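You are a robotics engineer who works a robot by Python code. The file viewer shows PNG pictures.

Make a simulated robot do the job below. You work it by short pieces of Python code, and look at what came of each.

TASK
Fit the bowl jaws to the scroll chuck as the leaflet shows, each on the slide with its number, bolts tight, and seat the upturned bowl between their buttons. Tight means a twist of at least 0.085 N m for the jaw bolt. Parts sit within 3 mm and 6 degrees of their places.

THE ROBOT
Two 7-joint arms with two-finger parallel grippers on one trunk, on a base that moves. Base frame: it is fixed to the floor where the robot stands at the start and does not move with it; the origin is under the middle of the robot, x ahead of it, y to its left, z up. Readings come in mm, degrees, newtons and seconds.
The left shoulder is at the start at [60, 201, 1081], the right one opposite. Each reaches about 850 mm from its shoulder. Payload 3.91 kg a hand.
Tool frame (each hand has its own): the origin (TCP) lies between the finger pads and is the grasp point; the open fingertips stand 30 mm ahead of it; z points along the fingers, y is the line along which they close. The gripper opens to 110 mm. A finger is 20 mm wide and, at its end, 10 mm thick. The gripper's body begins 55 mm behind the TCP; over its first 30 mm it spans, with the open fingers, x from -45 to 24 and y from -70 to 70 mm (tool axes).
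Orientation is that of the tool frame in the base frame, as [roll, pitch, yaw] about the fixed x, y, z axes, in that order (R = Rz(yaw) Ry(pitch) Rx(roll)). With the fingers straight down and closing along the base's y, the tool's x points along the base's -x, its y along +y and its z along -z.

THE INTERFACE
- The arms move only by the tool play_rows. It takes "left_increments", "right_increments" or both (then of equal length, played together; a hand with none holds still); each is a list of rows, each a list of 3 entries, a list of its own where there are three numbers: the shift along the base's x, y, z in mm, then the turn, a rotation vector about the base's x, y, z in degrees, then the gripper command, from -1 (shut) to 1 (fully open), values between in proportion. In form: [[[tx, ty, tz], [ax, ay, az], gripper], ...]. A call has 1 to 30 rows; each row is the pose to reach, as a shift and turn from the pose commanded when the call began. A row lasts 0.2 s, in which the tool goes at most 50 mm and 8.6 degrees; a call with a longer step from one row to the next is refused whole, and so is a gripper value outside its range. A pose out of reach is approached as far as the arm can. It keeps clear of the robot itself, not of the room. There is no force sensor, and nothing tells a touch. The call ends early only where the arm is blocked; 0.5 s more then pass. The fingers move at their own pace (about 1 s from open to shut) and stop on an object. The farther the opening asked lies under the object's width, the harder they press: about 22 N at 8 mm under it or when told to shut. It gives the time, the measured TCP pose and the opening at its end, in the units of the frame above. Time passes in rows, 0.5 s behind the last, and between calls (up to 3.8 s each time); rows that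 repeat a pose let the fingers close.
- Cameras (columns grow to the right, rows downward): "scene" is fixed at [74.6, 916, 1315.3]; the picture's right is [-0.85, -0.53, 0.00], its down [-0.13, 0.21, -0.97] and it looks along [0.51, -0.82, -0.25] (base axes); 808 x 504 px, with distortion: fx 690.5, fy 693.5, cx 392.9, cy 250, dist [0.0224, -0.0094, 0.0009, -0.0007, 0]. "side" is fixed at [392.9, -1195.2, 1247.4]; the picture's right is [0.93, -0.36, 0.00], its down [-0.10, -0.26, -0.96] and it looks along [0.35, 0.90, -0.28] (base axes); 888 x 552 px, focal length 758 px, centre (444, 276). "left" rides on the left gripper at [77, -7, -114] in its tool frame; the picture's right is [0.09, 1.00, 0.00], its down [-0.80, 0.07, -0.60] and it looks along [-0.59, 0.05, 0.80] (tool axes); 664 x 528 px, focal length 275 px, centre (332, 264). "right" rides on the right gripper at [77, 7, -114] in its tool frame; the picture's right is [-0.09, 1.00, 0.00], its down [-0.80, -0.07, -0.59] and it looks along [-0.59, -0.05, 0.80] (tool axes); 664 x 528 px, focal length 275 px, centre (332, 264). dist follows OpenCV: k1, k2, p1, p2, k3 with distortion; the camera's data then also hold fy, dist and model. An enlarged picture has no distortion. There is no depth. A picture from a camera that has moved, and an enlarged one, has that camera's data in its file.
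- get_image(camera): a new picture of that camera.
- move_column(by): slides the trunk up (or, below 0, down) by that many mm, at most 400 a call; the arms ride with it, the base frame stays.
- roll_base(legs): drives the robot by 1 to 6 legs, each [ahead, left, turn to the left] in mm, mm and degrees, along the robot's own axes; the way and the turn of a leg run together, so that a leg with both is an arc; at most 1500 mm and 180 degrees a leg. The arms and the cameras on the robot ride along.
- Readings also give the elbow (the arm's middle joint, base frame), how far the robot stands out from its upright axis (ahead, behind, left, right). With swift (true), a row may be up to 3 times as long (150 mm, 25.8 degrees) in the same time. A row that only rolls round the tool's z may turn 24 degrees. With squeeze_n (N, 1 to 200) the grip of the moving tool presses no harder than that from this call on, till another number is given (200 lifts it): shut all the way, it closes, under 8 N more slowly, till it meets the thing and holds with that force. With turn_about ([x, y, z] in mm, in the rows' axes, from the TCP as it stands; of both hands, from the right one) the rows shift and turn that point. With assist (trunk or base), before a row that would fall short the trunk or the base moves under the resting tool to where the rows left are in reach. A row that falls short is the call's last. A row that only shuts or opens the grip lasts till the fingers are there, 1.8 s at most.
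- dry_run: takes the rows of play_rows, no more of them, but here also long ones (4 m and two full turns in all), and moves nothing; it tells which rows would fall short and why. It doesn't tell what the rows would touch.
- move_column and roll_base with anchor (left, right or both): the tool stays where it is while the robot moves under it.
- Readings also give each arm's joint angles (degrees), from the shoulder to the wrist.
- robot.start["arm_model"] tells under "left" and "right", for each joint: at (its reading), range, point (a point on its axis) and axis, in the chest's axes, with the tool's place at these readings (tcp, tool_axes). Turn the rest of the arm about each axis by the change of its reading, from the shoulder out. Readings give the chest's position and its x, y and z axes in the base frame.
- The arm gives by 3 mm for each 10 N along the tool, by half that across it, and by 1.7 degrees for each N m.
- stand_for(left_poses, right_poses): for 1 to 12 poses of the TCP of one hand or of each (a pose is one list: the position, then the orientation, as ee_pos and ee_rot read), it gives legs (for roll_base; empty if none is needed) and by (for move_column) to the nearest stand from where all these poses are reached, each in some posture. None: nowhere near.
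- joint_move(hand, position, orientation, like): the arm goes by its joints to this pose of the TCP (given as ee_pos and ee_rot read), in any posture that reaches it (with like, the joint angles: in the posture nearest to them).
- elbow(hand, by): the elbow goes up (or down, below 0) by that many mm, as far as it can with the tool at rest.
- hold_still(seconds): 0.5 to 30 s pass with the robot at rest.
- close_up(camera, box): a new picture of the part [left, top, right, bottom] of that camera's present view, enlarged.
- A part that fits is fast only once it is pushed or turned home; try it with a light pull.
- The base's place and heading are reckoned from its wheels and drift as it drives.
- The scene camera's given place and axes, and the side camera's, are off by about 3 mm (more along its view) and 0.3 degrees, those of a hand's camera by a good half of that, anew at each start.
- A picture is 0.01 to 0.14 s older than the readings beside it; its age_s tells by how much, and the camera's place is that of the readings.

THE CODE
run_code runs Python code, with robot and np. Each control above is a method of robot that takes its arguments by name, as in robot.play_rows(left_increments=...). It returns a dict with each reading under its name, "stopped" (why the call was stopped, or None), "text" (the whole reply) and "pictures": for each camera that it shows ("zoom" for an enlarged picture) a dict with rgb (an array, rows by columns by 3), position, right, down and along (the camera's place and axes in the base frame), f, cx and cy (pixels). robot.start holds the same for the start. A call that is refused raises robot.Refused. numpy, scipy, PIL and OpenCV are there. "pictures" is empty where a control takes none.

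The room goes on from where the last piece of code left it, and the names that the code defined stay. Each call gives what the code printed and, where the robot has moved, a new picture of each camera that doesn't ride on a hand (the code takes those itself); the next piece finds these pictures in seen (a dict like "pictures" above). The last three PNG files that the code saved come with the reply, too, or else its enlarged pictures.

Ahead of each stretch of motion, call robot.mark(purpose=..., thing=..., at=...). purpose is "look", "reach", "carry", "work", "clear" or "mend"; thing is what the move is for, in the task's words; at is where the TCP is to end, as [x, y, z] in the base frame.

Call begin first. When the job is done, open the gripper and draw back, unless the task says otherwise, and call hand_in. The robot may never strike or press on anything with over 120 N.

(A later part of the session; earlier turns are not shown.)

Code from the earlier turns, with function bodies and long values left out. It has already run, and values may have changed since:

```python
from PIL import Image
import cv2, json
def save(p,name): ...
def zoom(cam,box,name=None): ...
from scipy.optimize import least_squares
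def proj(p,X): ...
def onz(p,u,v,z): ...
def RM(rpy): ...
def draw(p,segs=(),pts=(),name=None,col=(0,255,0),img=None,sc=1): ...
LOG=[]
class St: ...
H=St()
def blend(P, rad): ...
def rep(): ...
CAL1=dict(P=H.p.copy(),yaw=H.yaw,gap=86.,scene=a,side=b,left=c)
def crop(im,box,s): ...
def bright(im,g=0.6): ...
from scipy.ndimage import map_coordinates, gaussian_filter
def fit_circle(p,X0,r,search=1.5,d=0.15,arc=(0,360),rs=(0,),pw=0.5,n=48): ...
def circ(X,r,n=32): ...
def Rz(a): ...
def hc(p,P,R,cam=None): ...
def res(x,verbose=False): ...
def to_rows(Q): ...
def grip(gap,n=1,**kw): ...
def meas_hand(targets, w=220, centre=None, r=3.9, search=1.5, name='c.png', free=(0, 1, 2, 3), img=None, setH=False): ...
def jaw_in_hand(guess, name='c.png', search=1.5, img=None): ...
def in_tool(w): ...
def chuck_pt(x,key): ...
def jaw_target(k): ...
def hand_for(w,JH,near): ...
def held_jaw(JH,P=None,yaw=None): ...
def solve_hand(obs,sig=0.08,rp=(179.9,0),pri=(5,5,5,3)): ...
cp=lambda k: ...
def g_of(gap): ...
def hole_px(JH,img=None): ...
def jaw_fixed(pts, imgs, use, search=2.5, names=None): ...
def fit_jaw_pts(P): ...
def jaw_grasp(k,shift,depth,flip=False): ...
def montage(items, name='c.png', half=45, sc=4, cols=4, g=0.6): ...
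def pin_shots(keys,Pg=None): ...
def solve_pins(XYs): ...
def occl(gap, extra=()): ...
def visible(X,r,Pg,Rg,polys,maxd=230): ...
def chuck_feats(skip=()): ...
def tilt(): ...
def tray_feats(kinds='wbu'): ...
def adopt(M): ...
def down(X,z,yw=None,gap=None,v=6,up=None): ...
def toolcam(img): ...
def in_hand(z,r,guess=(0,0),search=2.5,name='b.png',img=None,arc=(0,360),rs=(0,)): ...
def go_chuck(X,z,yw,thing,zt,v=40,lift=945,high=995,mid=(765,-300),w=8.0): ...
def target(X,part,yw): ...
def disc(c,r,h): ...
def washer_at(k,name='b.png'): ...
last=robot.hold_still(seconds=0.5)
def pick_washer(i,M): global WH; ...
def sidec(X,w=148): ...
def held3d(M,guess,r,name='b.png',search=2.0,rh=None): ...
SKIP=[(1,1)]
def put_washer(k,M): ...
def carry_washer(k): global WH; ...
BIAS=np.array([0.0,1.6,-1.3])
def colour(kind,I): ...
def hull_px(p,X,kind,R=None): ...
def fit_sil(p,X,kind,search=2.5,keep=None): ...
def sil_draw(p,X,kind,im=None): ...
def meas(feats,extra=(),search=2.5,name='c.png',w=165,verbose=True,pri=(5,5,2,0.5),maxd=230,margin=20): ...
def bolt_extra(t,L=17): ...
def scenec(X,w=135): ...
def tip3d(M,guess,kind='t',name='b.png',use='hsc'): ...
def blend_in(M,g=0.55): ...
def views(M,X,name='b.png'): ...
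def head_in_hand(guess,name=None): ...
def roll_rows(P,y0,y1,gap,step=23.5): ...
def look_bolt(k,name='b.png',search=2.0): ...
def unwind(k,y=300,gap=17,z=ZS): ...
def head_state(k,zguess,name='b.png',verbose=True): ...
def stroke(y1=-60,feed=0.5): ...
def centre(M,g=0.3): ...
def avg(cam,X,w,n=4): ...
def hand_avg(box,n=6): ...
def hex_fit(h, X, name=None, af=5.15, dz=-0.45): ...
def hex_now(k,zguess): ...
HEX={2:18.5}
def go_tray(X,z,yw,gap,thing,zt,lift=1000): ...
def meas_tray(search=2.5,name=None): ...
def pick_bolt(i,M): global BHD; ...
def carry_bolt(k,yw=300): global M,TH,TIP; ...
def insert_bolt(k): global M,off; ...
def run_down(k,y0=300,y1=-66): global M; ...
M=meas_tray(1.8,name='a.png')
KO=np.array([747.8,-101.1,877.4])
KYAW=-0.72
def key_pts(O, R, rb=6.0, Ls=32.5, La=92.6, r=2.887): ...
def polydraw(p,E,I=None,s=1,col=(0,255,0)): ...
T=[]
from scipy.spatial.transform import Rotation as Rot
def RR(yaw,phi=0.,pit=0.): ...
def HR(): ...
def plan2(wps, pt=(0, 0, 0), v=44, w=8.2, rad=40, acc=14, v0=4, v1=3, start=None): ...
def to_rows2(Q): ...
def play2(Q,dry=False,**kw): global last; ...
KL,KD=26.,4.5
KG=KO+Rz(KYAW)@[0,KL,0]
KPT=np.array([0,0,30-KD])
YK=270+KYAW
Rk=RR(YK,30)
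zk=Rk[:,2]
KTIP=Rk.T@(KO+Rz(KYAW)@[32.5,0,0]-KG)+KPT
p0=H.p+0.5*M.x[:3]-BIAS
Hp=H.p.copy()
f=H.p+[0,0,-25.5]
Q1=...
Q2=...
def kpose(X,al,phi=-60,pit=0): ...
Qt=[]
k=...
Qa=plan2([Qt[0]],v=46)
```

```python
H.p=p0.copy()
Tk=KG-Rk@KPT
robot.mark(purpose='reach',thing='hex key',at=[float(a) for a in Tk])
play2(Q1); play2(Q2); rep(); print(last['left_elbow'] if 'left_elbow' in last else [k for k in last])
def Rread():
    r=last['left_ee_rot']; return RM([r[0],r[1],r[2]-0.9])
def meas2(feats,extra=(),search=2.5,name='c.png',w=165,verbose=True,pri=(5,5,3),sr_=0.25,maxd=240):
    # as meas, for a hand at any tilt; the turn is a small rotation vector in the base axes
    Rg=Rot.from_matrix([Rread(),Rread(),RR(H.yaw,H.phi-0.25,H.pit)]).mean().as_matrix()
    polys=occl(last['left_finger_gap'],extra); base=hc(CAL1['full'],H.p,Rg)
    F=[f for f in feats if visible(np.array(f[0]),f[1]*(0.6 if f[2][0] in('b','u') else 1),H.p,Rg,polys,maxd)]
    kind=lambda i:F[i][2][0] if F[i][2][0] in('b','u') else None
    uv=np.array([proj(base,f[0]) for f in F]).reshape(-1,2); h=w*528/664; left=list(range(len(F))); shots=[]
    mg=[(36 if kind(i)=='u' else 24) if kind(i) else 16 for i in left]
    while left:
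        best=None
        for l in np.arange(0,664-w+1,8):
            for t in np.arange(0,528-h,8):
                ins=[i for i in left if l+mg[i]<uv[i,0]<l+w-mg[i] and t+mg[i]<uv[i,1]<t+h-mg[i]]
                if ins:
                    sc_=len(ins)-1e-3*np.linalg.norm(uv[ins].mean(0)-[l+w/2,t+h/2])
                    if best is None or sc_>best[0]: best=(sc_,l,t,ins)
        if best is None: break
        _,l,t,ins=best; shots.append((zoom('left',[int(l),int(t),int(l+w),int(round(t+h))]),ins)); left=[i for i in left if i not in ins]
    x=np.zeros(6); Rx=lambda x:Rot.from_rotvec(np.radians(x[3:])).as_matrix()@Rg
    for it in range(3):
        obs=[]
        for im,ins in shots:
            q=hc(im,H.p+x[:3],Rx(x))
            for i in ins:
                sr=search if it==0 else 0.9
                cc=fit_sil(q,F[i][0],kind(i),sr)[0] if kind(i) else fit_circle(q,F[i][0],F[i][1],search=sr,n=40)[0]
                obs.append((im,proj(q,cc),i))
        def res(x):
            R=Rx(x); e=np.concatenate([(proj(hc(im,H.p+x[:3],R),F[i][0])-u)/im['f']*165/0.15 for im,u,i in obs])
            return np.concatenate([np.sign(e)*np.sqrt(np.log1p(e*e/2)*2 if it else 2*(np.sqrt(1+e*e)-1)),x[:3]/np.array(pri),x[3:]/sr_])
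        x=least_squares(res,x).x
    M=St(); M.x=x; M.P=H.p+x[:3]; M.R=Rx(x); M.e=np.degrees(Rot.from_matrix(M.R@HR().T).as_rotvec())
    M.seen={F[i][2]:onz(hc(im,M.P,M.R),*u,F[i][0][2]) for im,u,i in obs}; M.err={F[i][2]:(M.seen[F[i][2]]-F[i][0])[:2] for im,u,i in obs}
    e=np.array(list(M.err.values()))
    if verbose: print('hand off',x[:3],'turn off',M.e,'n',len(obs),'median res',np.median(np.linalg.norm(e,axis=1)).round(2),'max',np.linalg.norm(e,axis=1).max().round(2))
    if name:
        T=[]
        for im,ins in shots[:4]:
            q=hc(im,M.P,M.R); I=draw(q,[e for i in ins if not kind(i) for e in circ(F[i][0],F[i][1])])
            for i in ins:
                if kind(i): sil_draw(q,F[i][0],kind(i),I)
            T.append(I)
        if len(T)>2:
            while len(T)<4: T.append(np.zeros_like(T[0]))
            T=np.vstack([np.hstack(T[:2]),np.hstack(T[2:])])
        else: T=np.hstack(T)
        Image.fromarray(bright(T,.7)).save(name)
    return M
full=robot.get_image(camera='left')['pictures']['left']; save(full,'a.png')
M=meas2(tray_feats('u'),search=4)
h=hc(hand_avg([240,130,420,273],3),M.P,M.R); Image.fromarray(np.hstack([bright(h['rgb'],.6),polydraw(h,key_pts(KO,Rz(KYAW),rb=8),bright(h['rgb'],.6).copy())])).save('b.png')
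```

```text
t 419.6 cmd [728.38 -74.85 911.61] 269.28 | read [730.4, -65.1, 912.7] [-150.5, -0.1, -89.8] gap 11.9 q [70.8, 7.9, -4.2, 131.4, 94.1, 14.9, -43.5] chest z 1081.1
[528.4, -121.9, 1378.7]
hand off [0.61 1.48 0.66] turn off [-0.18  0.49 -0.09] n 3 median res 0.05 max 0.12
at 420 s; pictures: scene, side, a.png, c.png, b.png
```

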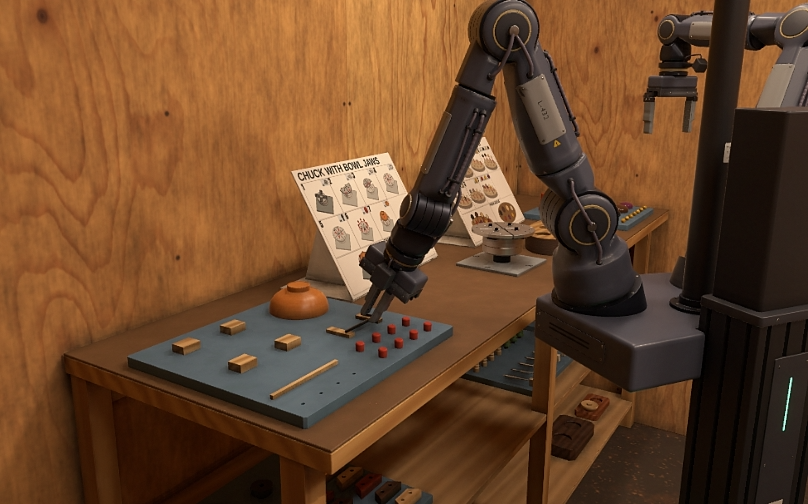

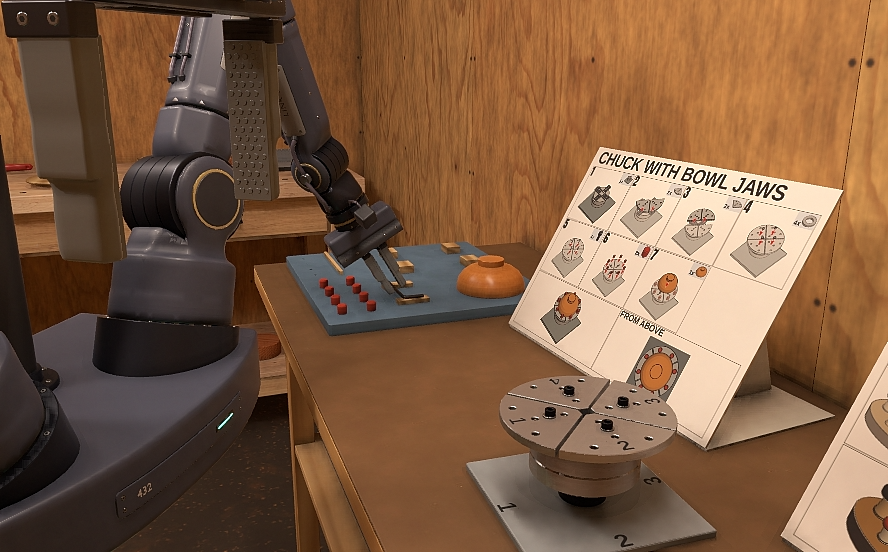

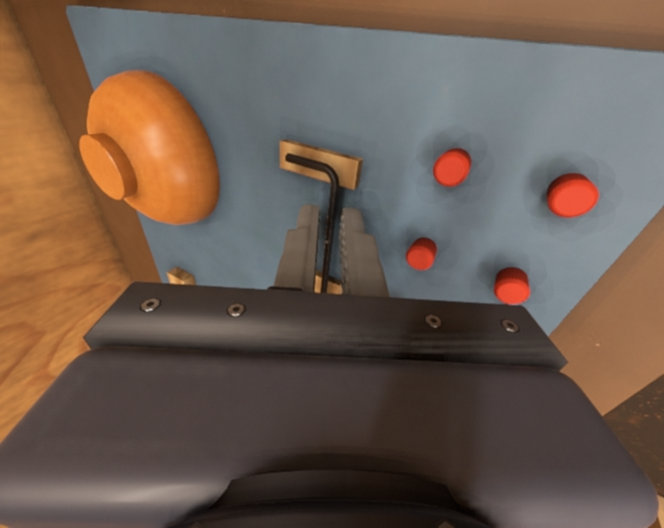

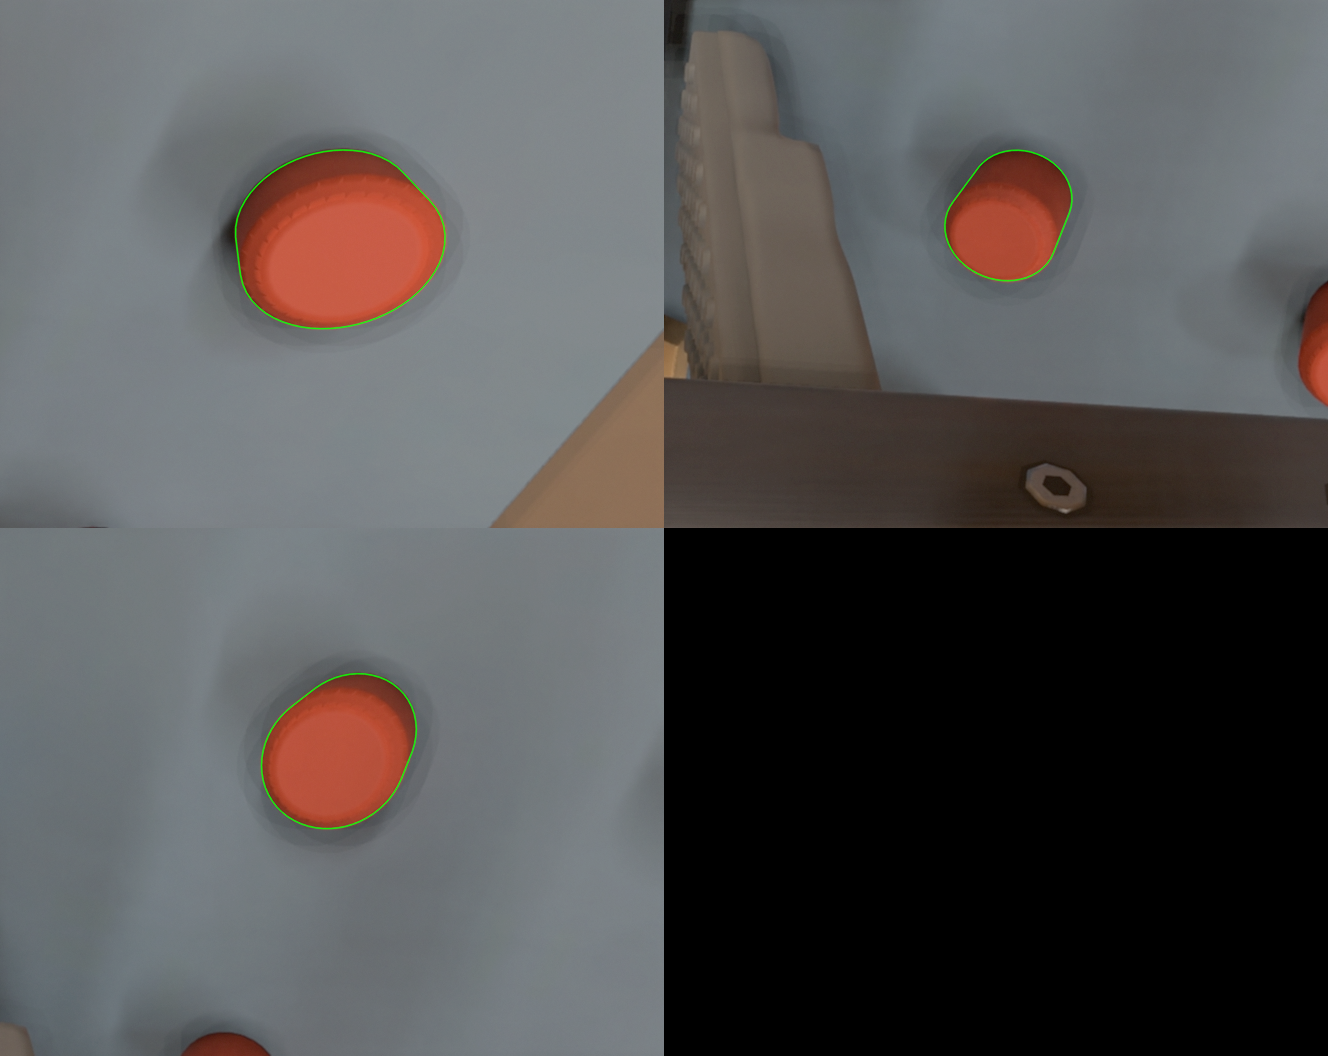

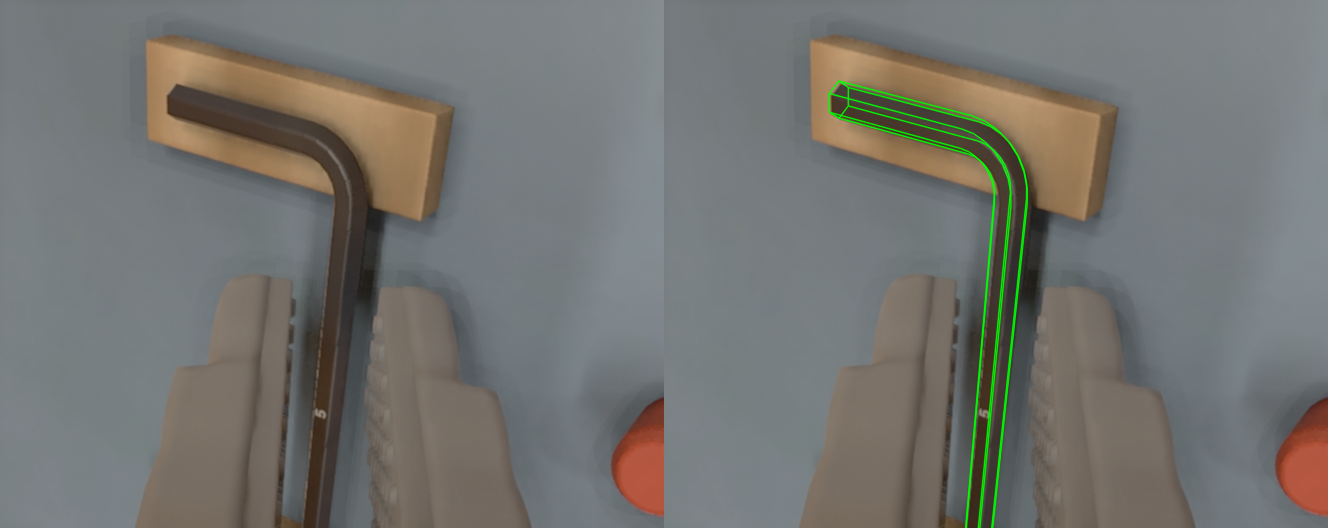

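```python
KS=St(); KS.Ls=32.0; KS.rb=9.0; KS.r=2.887
def key_sil(p,O,R,amax=60,amin=None,Ls=None,rb=None,r=None,smin=None):
    # silhouette samples of the key: returns a function of (Ls,rb,r) giving key-frame points, and their picture normals
    Ls=Ls or KS.Ls; rb=rb or KS.rb; r=r or KS.r
    def pt(seg,t,j,Ls,rb,r):
        u,w=r*np.cos(np.radians(60*j)),r*np.sin(np.radians(60*j))
        if seg==0: return np.array([u,t,w])
        if seg==1: return np.array([rb-(rb-u)*np.cos(t),rb-(rb-u)*np.sin(t),w])
        if seg==2: return np.array([Ls-t,u,w])
        return (1-t)*pt(2,0,j,Ls,rb,r)+t*pt(2,0,j+1,Ls,rb,r)
    pr=lambda X:proj(p,O+np.atleast_2d(X)@R.T).reshape(-1,2); S=[]; N=[]
    secs=[(0,t) for t in np.arange(rb,amax,1.0)]+[(1,t) for t in np.linspace(0.1,1.47,9)]+[(2,t) for t in np.arange(0.8,Ls-rb,0.6)]
    for seg,t in secs:
        A=pr([pt(seg,t,j,Ls,rb,r) for j in range(6)]); B=pr([pt(seg,t+0.01,j,Ls,rb,r) for j in range(6)])
        d=(B-A).mean(0); n=np.array([d[1],-d[0]])/np.linalg.norm(d)
        for sg in(1,-1): S.append((seg,t,int((A@n*sg).argmax()))); N.append(n*sg)
    A=pr([pt(2,0,j,Ls,rb,r) for j in range(6)]); ax=(A-pr([pt(2,1,j,Ls,rb,r) for j in range(6)])).mean(0); ax/=np.linalg.norm(ax)
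    for j in range(6):
        e=A[(j+1)%6]-A[j]; n=np.array([e[1],-e[0]])/np.linalg.norm(e)
        if n@((A[j]+A[(j+1)%6])/2-A.mean(0))<0: n=-n
        if n@ax>0.25:
            for t in(.25,.42,.58,.75): S.append((3,t,j)); N.append(n)
    return (lambda Ls=Ls,rb=rb,r=r:np.array([pt(*s,Ls,rb,r) for s in S])),np.array(N),S
def edge_at(p,uv,N,rg,thr=0.12):
    if '_k' not in p: p['_k']=gaussian_filter(p.get('rgbf',p['rgb']).astype(float).sum(-1),0.8)
    g=np.arange(-rg-1.5,rg+1.51,0.25); P=uv[:,None]+g[None,:,None]*N[:,None]
    I=map_coordinates(p['_k'],[P[...,1].ravel(),P[...,0].ravel()],order=1,mode='nearest').reshape(len(uv),-1)
    D=I[:,12:]-I[:,:-12]; i=D.argmax(1); o=g[6:-6][i]; a=np.arange(len(uv)); st=D[a,i]/(I[a,i]+I[a,i+12]+20)
    Hh,W=p['rgb'].shape[:2]; ok=(st>thr)&(i>0)&(i<D.shape[1]-1)&(uv[:,0]>5)&(uv[:,0]<W-5)&(uv[:,1]>5)&(uv[:,1]<Hh-5)
    return uv+o[:,None]*N,ok
def key_fit(V,O,R,pri=(2,2,2,3,3,3),shape=False,search=1.5,piv=(0,KL,0),amax=60,wts=None,keep=None,name=None,thr=0.12):
    # V: pictures; priors in the key's axes about piv (mm, degrees)
    piv=np.array(piv,float); x=np.zeros(9); wts=wts or [1]*len(V)
    def pose(x):
        R2=R@Rot.from_rotvec(np.radians(x[3:6])).as_matrix(); return O+R@(piv+x[:3])-R2@piv,R2
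    sh=lambda x:(KS.Ls+x[6],KS.rb+x[7],KS.r+x[8])
    for it,sr in enumerate((search,search*.6,0.5,0.35)):
        O2,R2=pose(x); obs=[]
        for iv,p in enumerate(V):
            F,N,S=key_sil(p,O2,R2,amax,None,*sh(x)); P=F(); k=p['f']/((O2-p['position'])@p['along'])
            e,ok=edge_at(p,proj(p,O2+P@R2.T),N,max(sr*k,2),thr)
            if keep: ok&=keep(iv,P)
            obs.append((p,F,P,N,e,ok,k,wts[iv]))
        def res(x,raw=False):
            O2,R2=pose(x); E=[]
            for p,F,P,N,e,ok,k,w in obs: E.append((((proj(p,O2+(F(*sh(x)) if shape else P)@R2.T)-e)*N).sum(1)/k)[ok]*(1 if raw else w))
            if raw: return E
            e=np.concatenate(E)/0.15
            return np.concatenate([np.sign(e)*np.sqrt(np.log1p(e*e)*.5),x[:6]/np.array(pri),x[6:]/(np.array([1,3,.2]) if shape else 1e-3)])
        x=least_squares(res,x).x
    O2,R2=pose(x); E=res(x,True)
    print('key shift',x[:3],'turn',x[3:6],'shape',np.round(sh(x),2),'n',[len(e) for e in E],'res',[round(float(np.median(np.abs(e))),3) if len(e) else None for e in E])
    if name:
        T=[]
        for p,F,P,N,e,ok,k,w in obs:
            c=proj(p,O2+R2@[14,10,0]); hw=int(k*27); s=560/(2*hw); A=np.array([[s,0,-(c[0]-hw)*s],[0,s,-(c[1]-hw)*s]])
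            I=cv2.warpAffine(bright(p['rgb'],.55),A,(560,560),flags=cv2.INTER_CUBIC)
            for u,g in zip(proj(p,O2+F(*sh(x))@R2.T),ok): cv2.circle(I,tuple(((A@[*u,1])*8).round().astype(int)),8,(0,255,0) if g else(255,0,0),-1,cv2.LINE_AA,3)
            T.append(I)
        Image.fromarray(np.hstack(T)).save(name)
    return O2,R2,sh(x)
V=[h,avg('side',KO+[10,20,0],148),avg('scene',KO+[10,20,0],135)]
O1,R1,sh=key_fit(V,KO,Rz(KYAW),pri=(2,2,.3,.3,.3,1),shape=True,wts=[1,.4,.3],name='a.png',amax=70)
print(O1,Rot.from_matrix(R1).as_euler('xyz',degrees=True))
O2,R2,sh2=key_fit([h],KO,Rz(KYAW),pri=(2,2,.1,.1,.1,1),shape=True,amax=70)
print(O2,Rot.from_matrix(R2).as_euler('xyz',degrees=True))
print('grip point in tool',M.R.T@(O1+R1@[0,KL,0]-M.P))
```

```text
key shift [-0.57  0.54 -0.1 ] turn [ 0.04  0.15 -0.45] shape [33.17  8.29  2.74] n [214, 214, 125] res [0.051, 0.129, 0.233]
[ 747.04 -100.55  877.28] [ 0.04  0.15 -1.17]
key shift [-0.65  0.49  0.  ] turn [-0.    0.   -0.51] shape [33.12  8.45  2.72] n [212] res [0.038]
[ 746.92 -100.6   877.4 ] [-0.    0.   -1.23]
grip point in tool [ 0.8   1.05 39.59]
at 420 s; pictures: a.png
```

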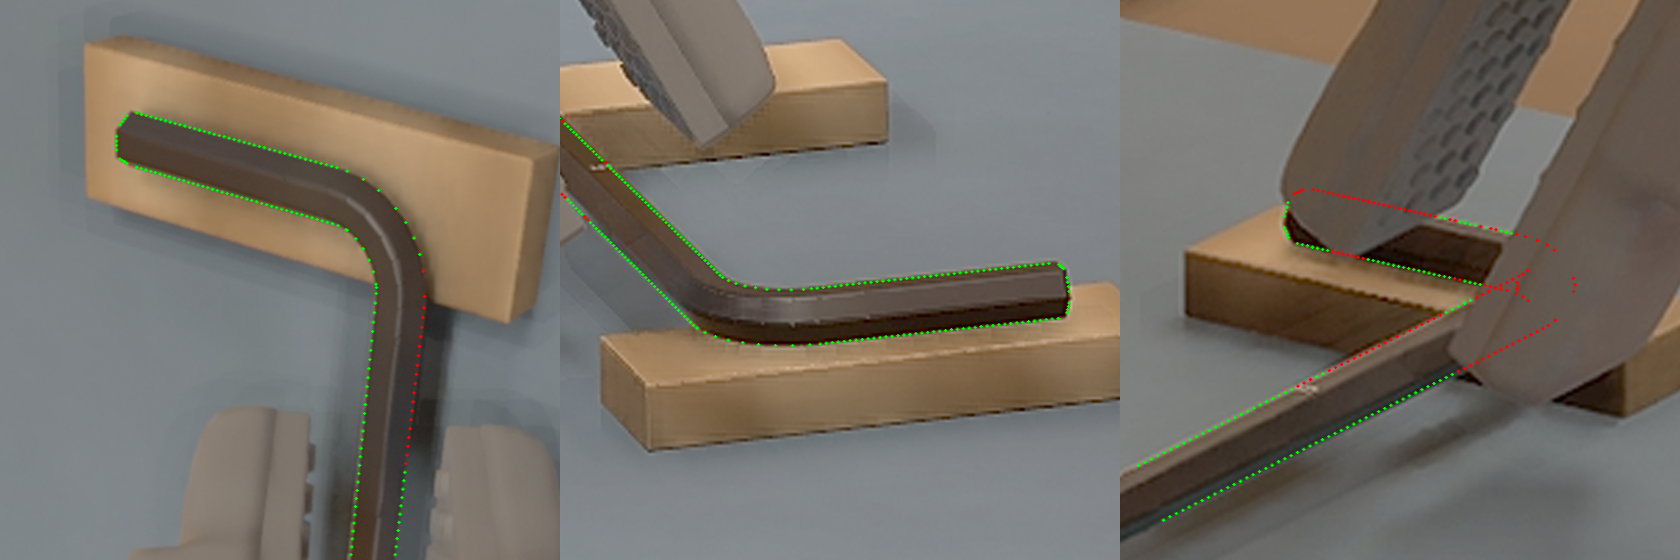

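```python
KS.Ls,KS.rb,KS.r=33.1,8.4,2.73
KO=O1.copy(); KO[2]=877.35; KYAW=-1.2; KG=KO+Rz(KYAW)@[0,KL,0]; YK=270+KYAW; KD=5.0; KPT=np.array([0,0,30-KD])
H.p=H.p+0.7*M.x[:3]
Rk=RR(YK,30.4); zk=Rk[:,2]; yk=Rk[:,1]
Q=plan2([[*(KG-9*zk-0.8*yk),YK,11,30.4,0],[*(KG-0.8*yk),YK,11,30.4,0]],pt=KPT,v=5,acc=4,rad=1.5,v0=2.5,v1=1.5)
play2(Q); rep()
M=meas2(tray_feats('u'),search=2.5,name=None)
h=hc(hand_avg([240,130,420,273],3),M.P,M.R)
O2,R2,_=key_fit([h],KO,Rz(KYAW),pri=(2,2,.1,.1,.1,1),amax=70)
print('grip point in tool',M.R.T@(O2+R2@[0,KL,0]-M.P))
T=[bright(h['rgb'],.6)[:480,100:580]]
for cam,w,s in(('side',148,3),('scene',135,3)):
    p=avg(cam,KG,w,2); u,v=proj(p,KG).round().astype(int); T.append(crop(bright(p['rgb'],.6),(u-80,v-80,u+80,v+80),s))
Image.fromarray(np.hstack(T)).save('a.png')
```

```text
t 420.6 cmd [735.63 -74.31 899.32] 268.8 | read [734.7, -65.1, 902.6] [-149.7, 0.0, -90.3] gap 11.4 q [70.0, 10.8, -4.8, 130.8, 104.0, 15.9, -53.6] chest z 1081.1
hand off [-1.98  0.13  2.65] turn off [-0.11  0.23  0.03] n 3 median res 0.05 max 0.07
key shift [-0.04 -0.11 -0.01] turn [-0.02  0.02 -0.04] shape [33.1   8.4   2.73] n [189] res [0.035]
grip point in tool [ 0.16  0.35 28.27]
at 421 s; pictures: scene, side, a.png
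```

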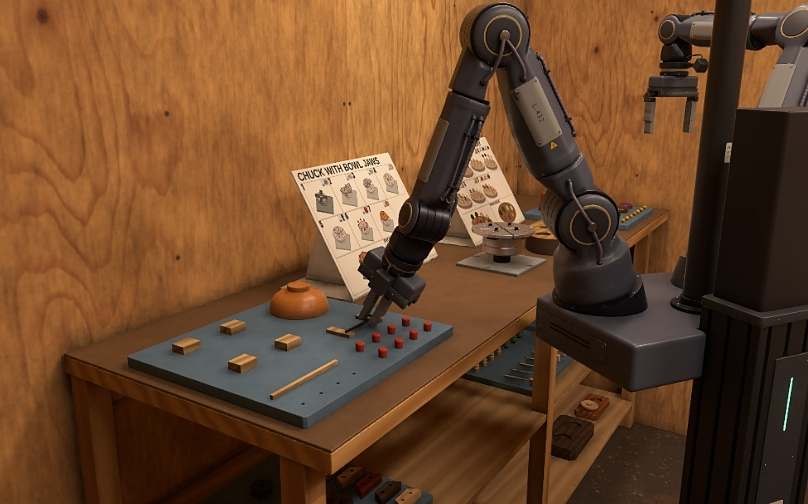

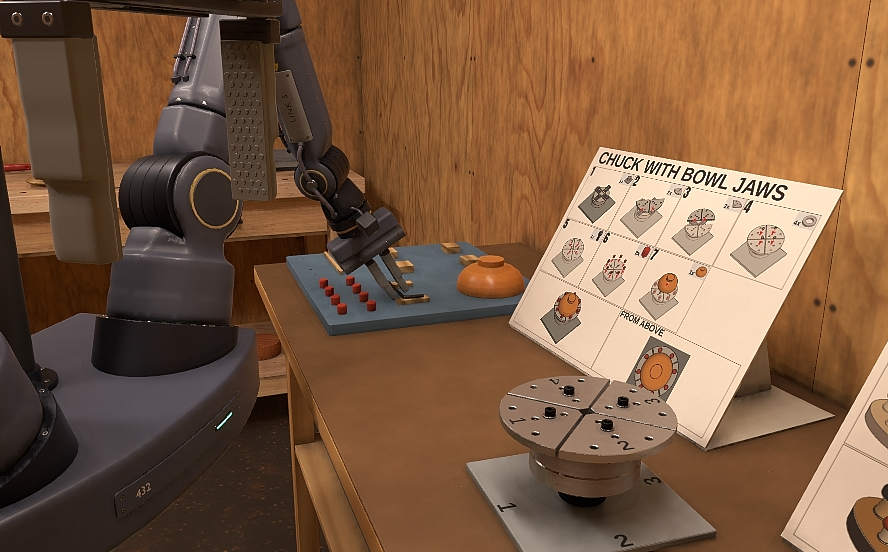

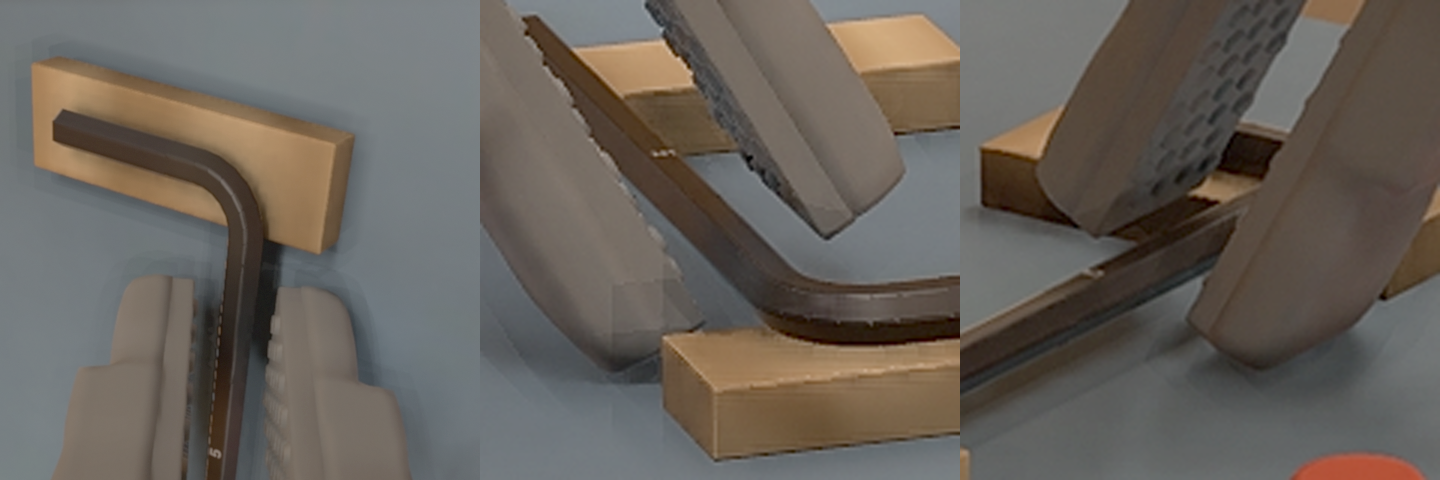

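```python
P=KG-Rk@[0,0,25.7]
play2([[*P,YK,0,30.4,0],[*P,YK,0,30.4,0],[*P,YK,0,30.4,0],[*P,YK,0,30.4,0]]); rep()
M=meas2(tray_feats('u'),search=2.5,name=None)
h=hc(hand_avg([240,130,420,273],3),M.P,M.R)
V=[h,avg('side',KO+[10,20,0],148),avg('scene',KO+[10,20,0],135)]
O2,R2,_=key_fit(V,KO,Rz(KYAW),pri=(2,2,1,2,4,2),amax=80,wts=[1,.4,.3],name='b.png',keep=lambda iv,P:(P[:,1]<14)|((P[:,1]>45)&(iv>0)))
KOT=M.R.T@(O2-M.P); KRT=M.R.T@R2
print('grip point in tool',KOT+KRT@[0,KL,0],'tip',KOT+KRT@[KS.Ls,0,0]); print(KRT)
T=[bright(h['rgb'],.6)[:480,100:580]]
for p,s in((V[1],3),(V[2],3)):
    u,v=proj(p,KG).round().astype(int); T.append(crop(bright(p['rgb'],.6),(u-80,v-80,u+80,v+80),s))
Image.fromarray(np.hstack(T)).save('a.png')
```

```text
t 421.4 cmd [734.58 -74.28 899.52] 268.8 | read [735.3, -65.2, 901.2] [-149.7, 0.3, -90.2] gap 5.0 q [69.8, 10.8, -5.0, 131.0, 105.5, 16.1, -55.2] chest z 1081.3
hand off [-0.3  -0.2   1.36] turn off [ 0.1   0.23 -0.02] n 3 median res 0.03 max 0.07
key shift [ 0.32 -0.25 -0.08] turn [-0.08 -0.52 -0.46] shape [33.1   8.4   2.73] n [110, 147, 88] res [0.067, 0.13, 0.158]
grip point in tool [ 0.08  0.08 27.25] tip [ 26.33 -28.55  43.45]
[[ 0.01 -1.   -0.  ]
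 [-0.87 -0.01 -0.49]
 [ 0.49  0.01 -0.87]]
at 421 s; pictures: scene, side, b.png, a.png
```

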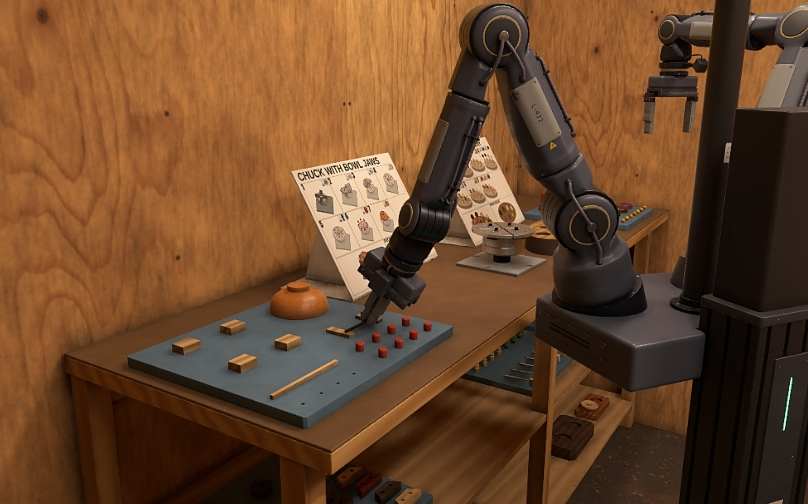

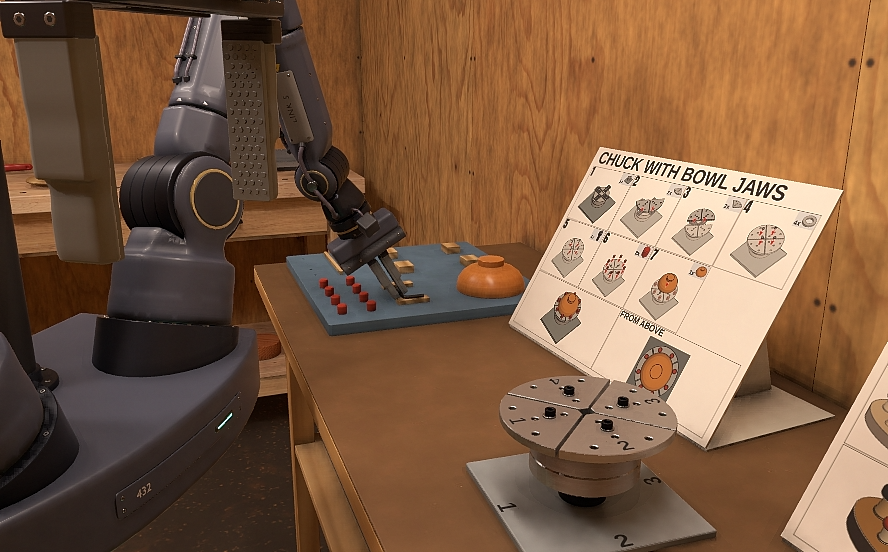

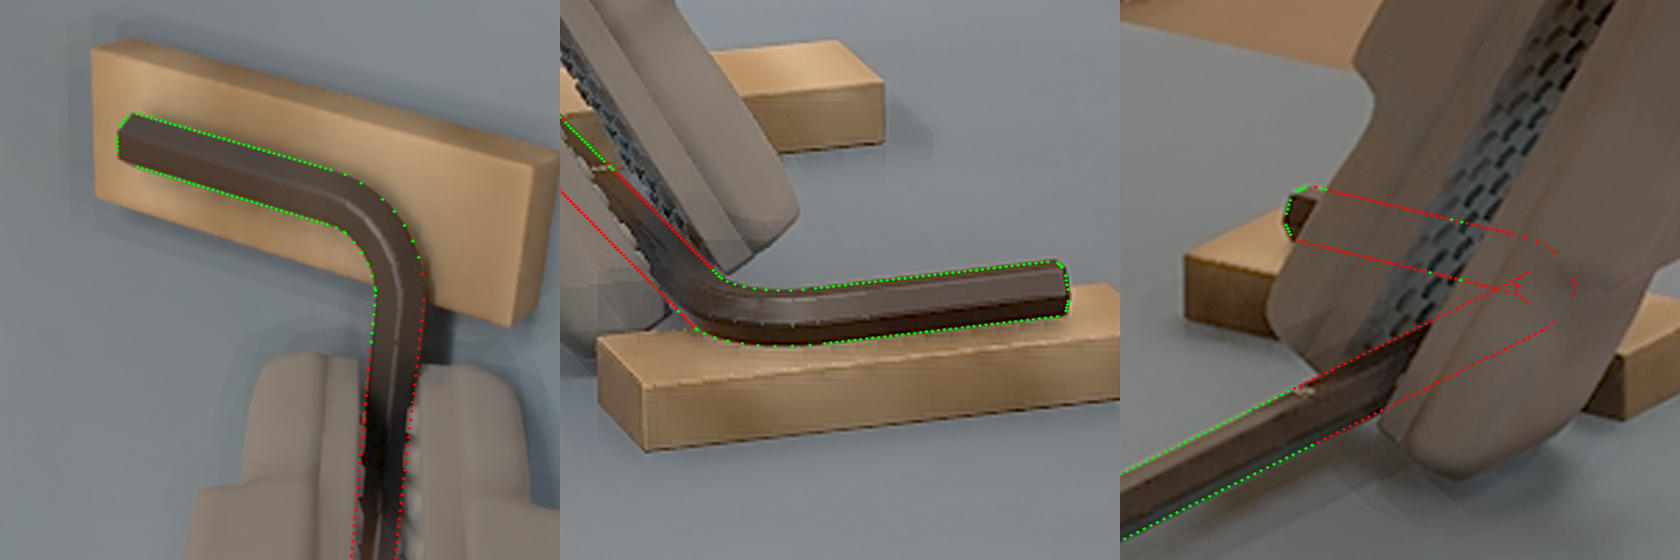

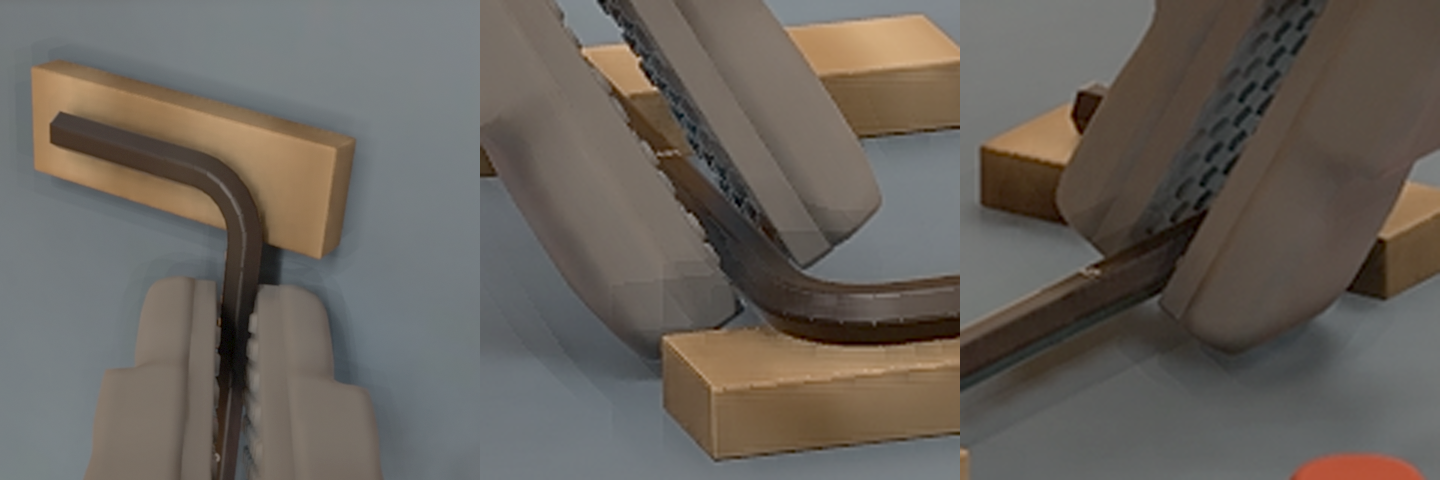

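```python
KO_home=O2.copy(); KR_home=R2.copy()
def Rkey(al):
    a=np.array([np.cos(np.radians(al)),np.sin(np.radians(al)),0]); s=np.array([0,0,-1.]); return np.stack([s,a,np.cross(s,a)],1)
DR=np.eye(3)      # measured turn of the real hand against the commanded one (tool axes)
def kang(al):
    e=Rot.from_matrix(Rkey(al)@KRT.T@DR.T).as_euler('xyz',degrees=True)
    return (e[2]-(al-180)+180)%360-180+al-180,e[0]%360-180,e[1]
def kwp(X,al):
    y,ph,pi=kang(al); return [*X,y,0,ph,pi]
def ktip(): return DR@(KOT+KRT@[KS.Ls,0,0])
def sock(k,dz=0): X=cp(f'{k}h'); return np.array([X[0],X[1],948.0+dz])
k=1; al=240+HEX[k]
H.p=H.p+[0,0,0.5]+BIAS*[1,1,0.5]
t0=H.p+HR()@ktip(); w1=kwp(sock(k,10),al); print(w1)
Q=plan2([[t0[0]-3,t0[1],t0[2]+55,H.yaw-6,0,H.phi-3,0],[760,-330,1010,170,0,-14,0],[w1[0]+3,w1[1]+25,w1[2]+38,w1[3]+8,0,w1[5]+3,w1[6]],[w1[0],w1[1],w1[2]+12,*w1[3:]],w1],pt=ktip(),rad=[25,150,25,6],v=40,w=8.45,acc=14,v0=4,v1=2.5)
play2(Q,dry=True)
for q in Q[::2]:
    R=RR(q[3],q[5],q[6]); pts=np.array([q[:3]+R@v for v in([24,-70,-55],[-45,-70,-55],[24,70,-55],[-45,70,-55],ktip(),KOT+KRT@[0,93,0],[100,0,-130],[0,0,-205])])
    print(q.round(0),'low',pts[:,2].min().round(0),'xmax',pts[:,0].max().round(0),'wrist',pts[-1].round(0))
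```

```text
[np.float64(699.3754737666014), np.float64(-661.3092757025832), np.float64(958.0), np.float64(66.32430041962465), 0, np.float64(-60.35168054293551), np.float64(0.43981153895997893)]
31 every row is in reach
[735. -72. 910. 268.   0.  30.   0.] low 886.0 xmax 780.0 wrist [ 633.  -68. 1088.]
[739. -77. 960. 259.   0.  26.   0.] low 933.0 xmax 786.0 wrist [ 652.  -59. 1145.]
[ 749. -106.  980.  244.    0.   19.    0.] low 948.0 xmax 812.0 wrist [ 690.  -76. 1174.]
[ 761. -141.  997.  229.    0.   12.    0.] low 960.0 xmax 833.0 wrist [ 729. -112. 1197.]
[ 772. -181. 1014.  213.    0.    5.    0.] low 973.0 xmax 845.0 wrist [ 762. -165. 1218.]
[ 781. -226. 1028.  198.    0.   -1.    0.] low 984.0 xmax 846.0 wrist [ 782. -231. 1233.]
[ 785. -277. 1040.  183.    0.   -8.    0.] low 993.0 xmax 852.0 wrist [ 787. -306. 1243.]
[ 784. -332. 1048.  168.    0.  -15.    0.] low 999.0 xmax 851.0 wrist [ 773. -383. 1247.]
[ 776. -389. 1054.  153.    0.  -22.    0.] low 1003.0 xmax 841.0 wrist [ 742. -456. 1244.]
[ 763. -446. 1056.  138.    0.  -28.    0.] low 1004.0 xmax 822.0 wrist [ 698. -518. 1237.]
[ 745. -502. 1055.  123.    0.  -35.    0.] low 1003.0 xmax 795.0 wrist [ 646. -566. 1223.]
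[ 724. -554. 1053.  108.    0.  -42.    0.] low 1001.0 xmax 762.0 wrist [ 594. -597. 1205.]
[ 702. -602. 1049.   93.    0.  -49.    0.] low 999.0 xmax 726.0 wrist [ 548. -610. 1184.]
[ 681. -644. 1044.   79.    0.  -55.    0.] low 996.0 xmax 705.0 wrist [ 516. -610. 1161.]
[ 669. -671. 1023.   68.    0.  -60.    0.] low 977.0 xmax 700.0 wrist [ 505. -605. 1127.]
[ 667. -676. 1005.   66.    0.  -60.    0.] low 958.0 xmax 699.0 wrist [ 504. -603. 1106.]
at 421 s; pictures: scene, side
```

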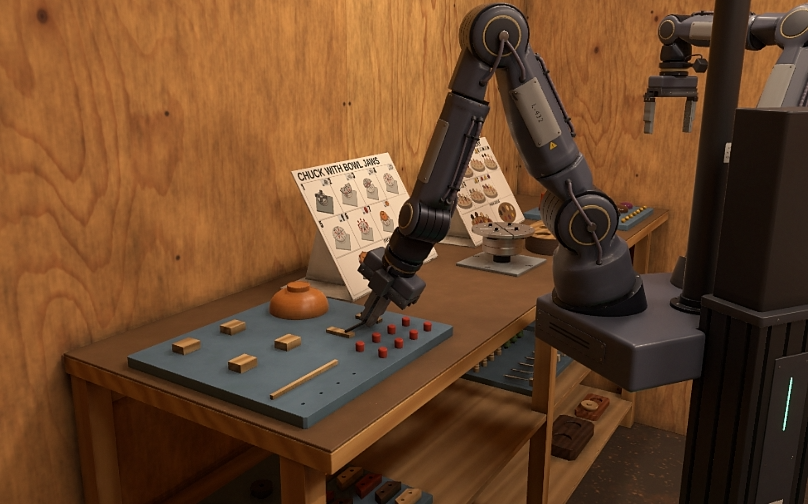

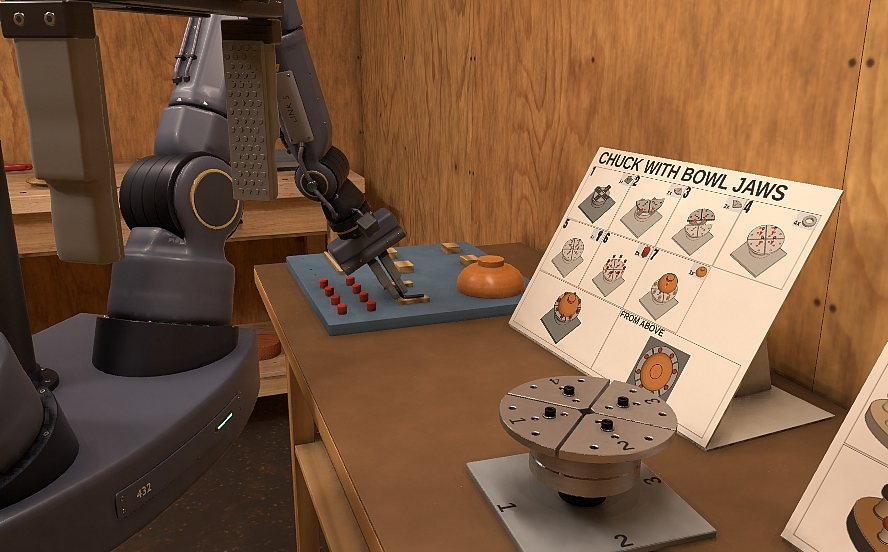

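```python
Q=plan2([[t0[0]-3,t0[1],t0[2]+55,H.yaw-10,0,H.phi-4,0],[760,-330,1010,170,0,-14,0],[w1[0]+3,w1[1]+25,w1[2]+38,w1[3]+9,0,w1[5]+4,w1[6]],[w1[0],w1[1],w1[2]+12,*w1[3:]],w1],pt=ktip(),rad=[25,150,25,6],v=40,w=8.45,acc=14,v0=4,v1=2.5)
print(len(Q))
robot.mark(purpose='carry',thing='hex key',at=[float(a) for a in Q[-1,:3]])
play2(Q); rep(); print(last['left_elbow'] if 'left_elbow' in last else '')
full=robot.get_image(camera='left')['pictures']['left']; save(full,'a.png')
def key_extra():
    return [[KOT+KRT@np.array([s,a,n]) for s in(-4,KS.Ls+1) for a in(-4,4) for n in(-4,4)],[KOT+KRT@np.array([s,a,n]) for s in(-4,4) for a in(-4,93) for n in(-4,4)]]
M=meas2(chuck_feats(SKIP),extra=key_extra(),search=4,maxd=260)
```

```text
30
t 428.6 cmd [ 667.29 -675.61 1004.51] 66.32 | read [676.4, -668.9, 1003.9] [119.4, 0.3, 67.3] gap 4.9 q [-25.6, 49.5, 20.4, 111.7, -112.7, 70.9, 41.7] chest z 1081.0
[603.3, -398.0, 1326.0]
hand off [-0.39 -1.87 -1.62] turn off [-0.05 -0.53 -0.03] n 11 median res 0.16 max 0.72
at 429 s; pictures: scene, side, a.png, c.png
```

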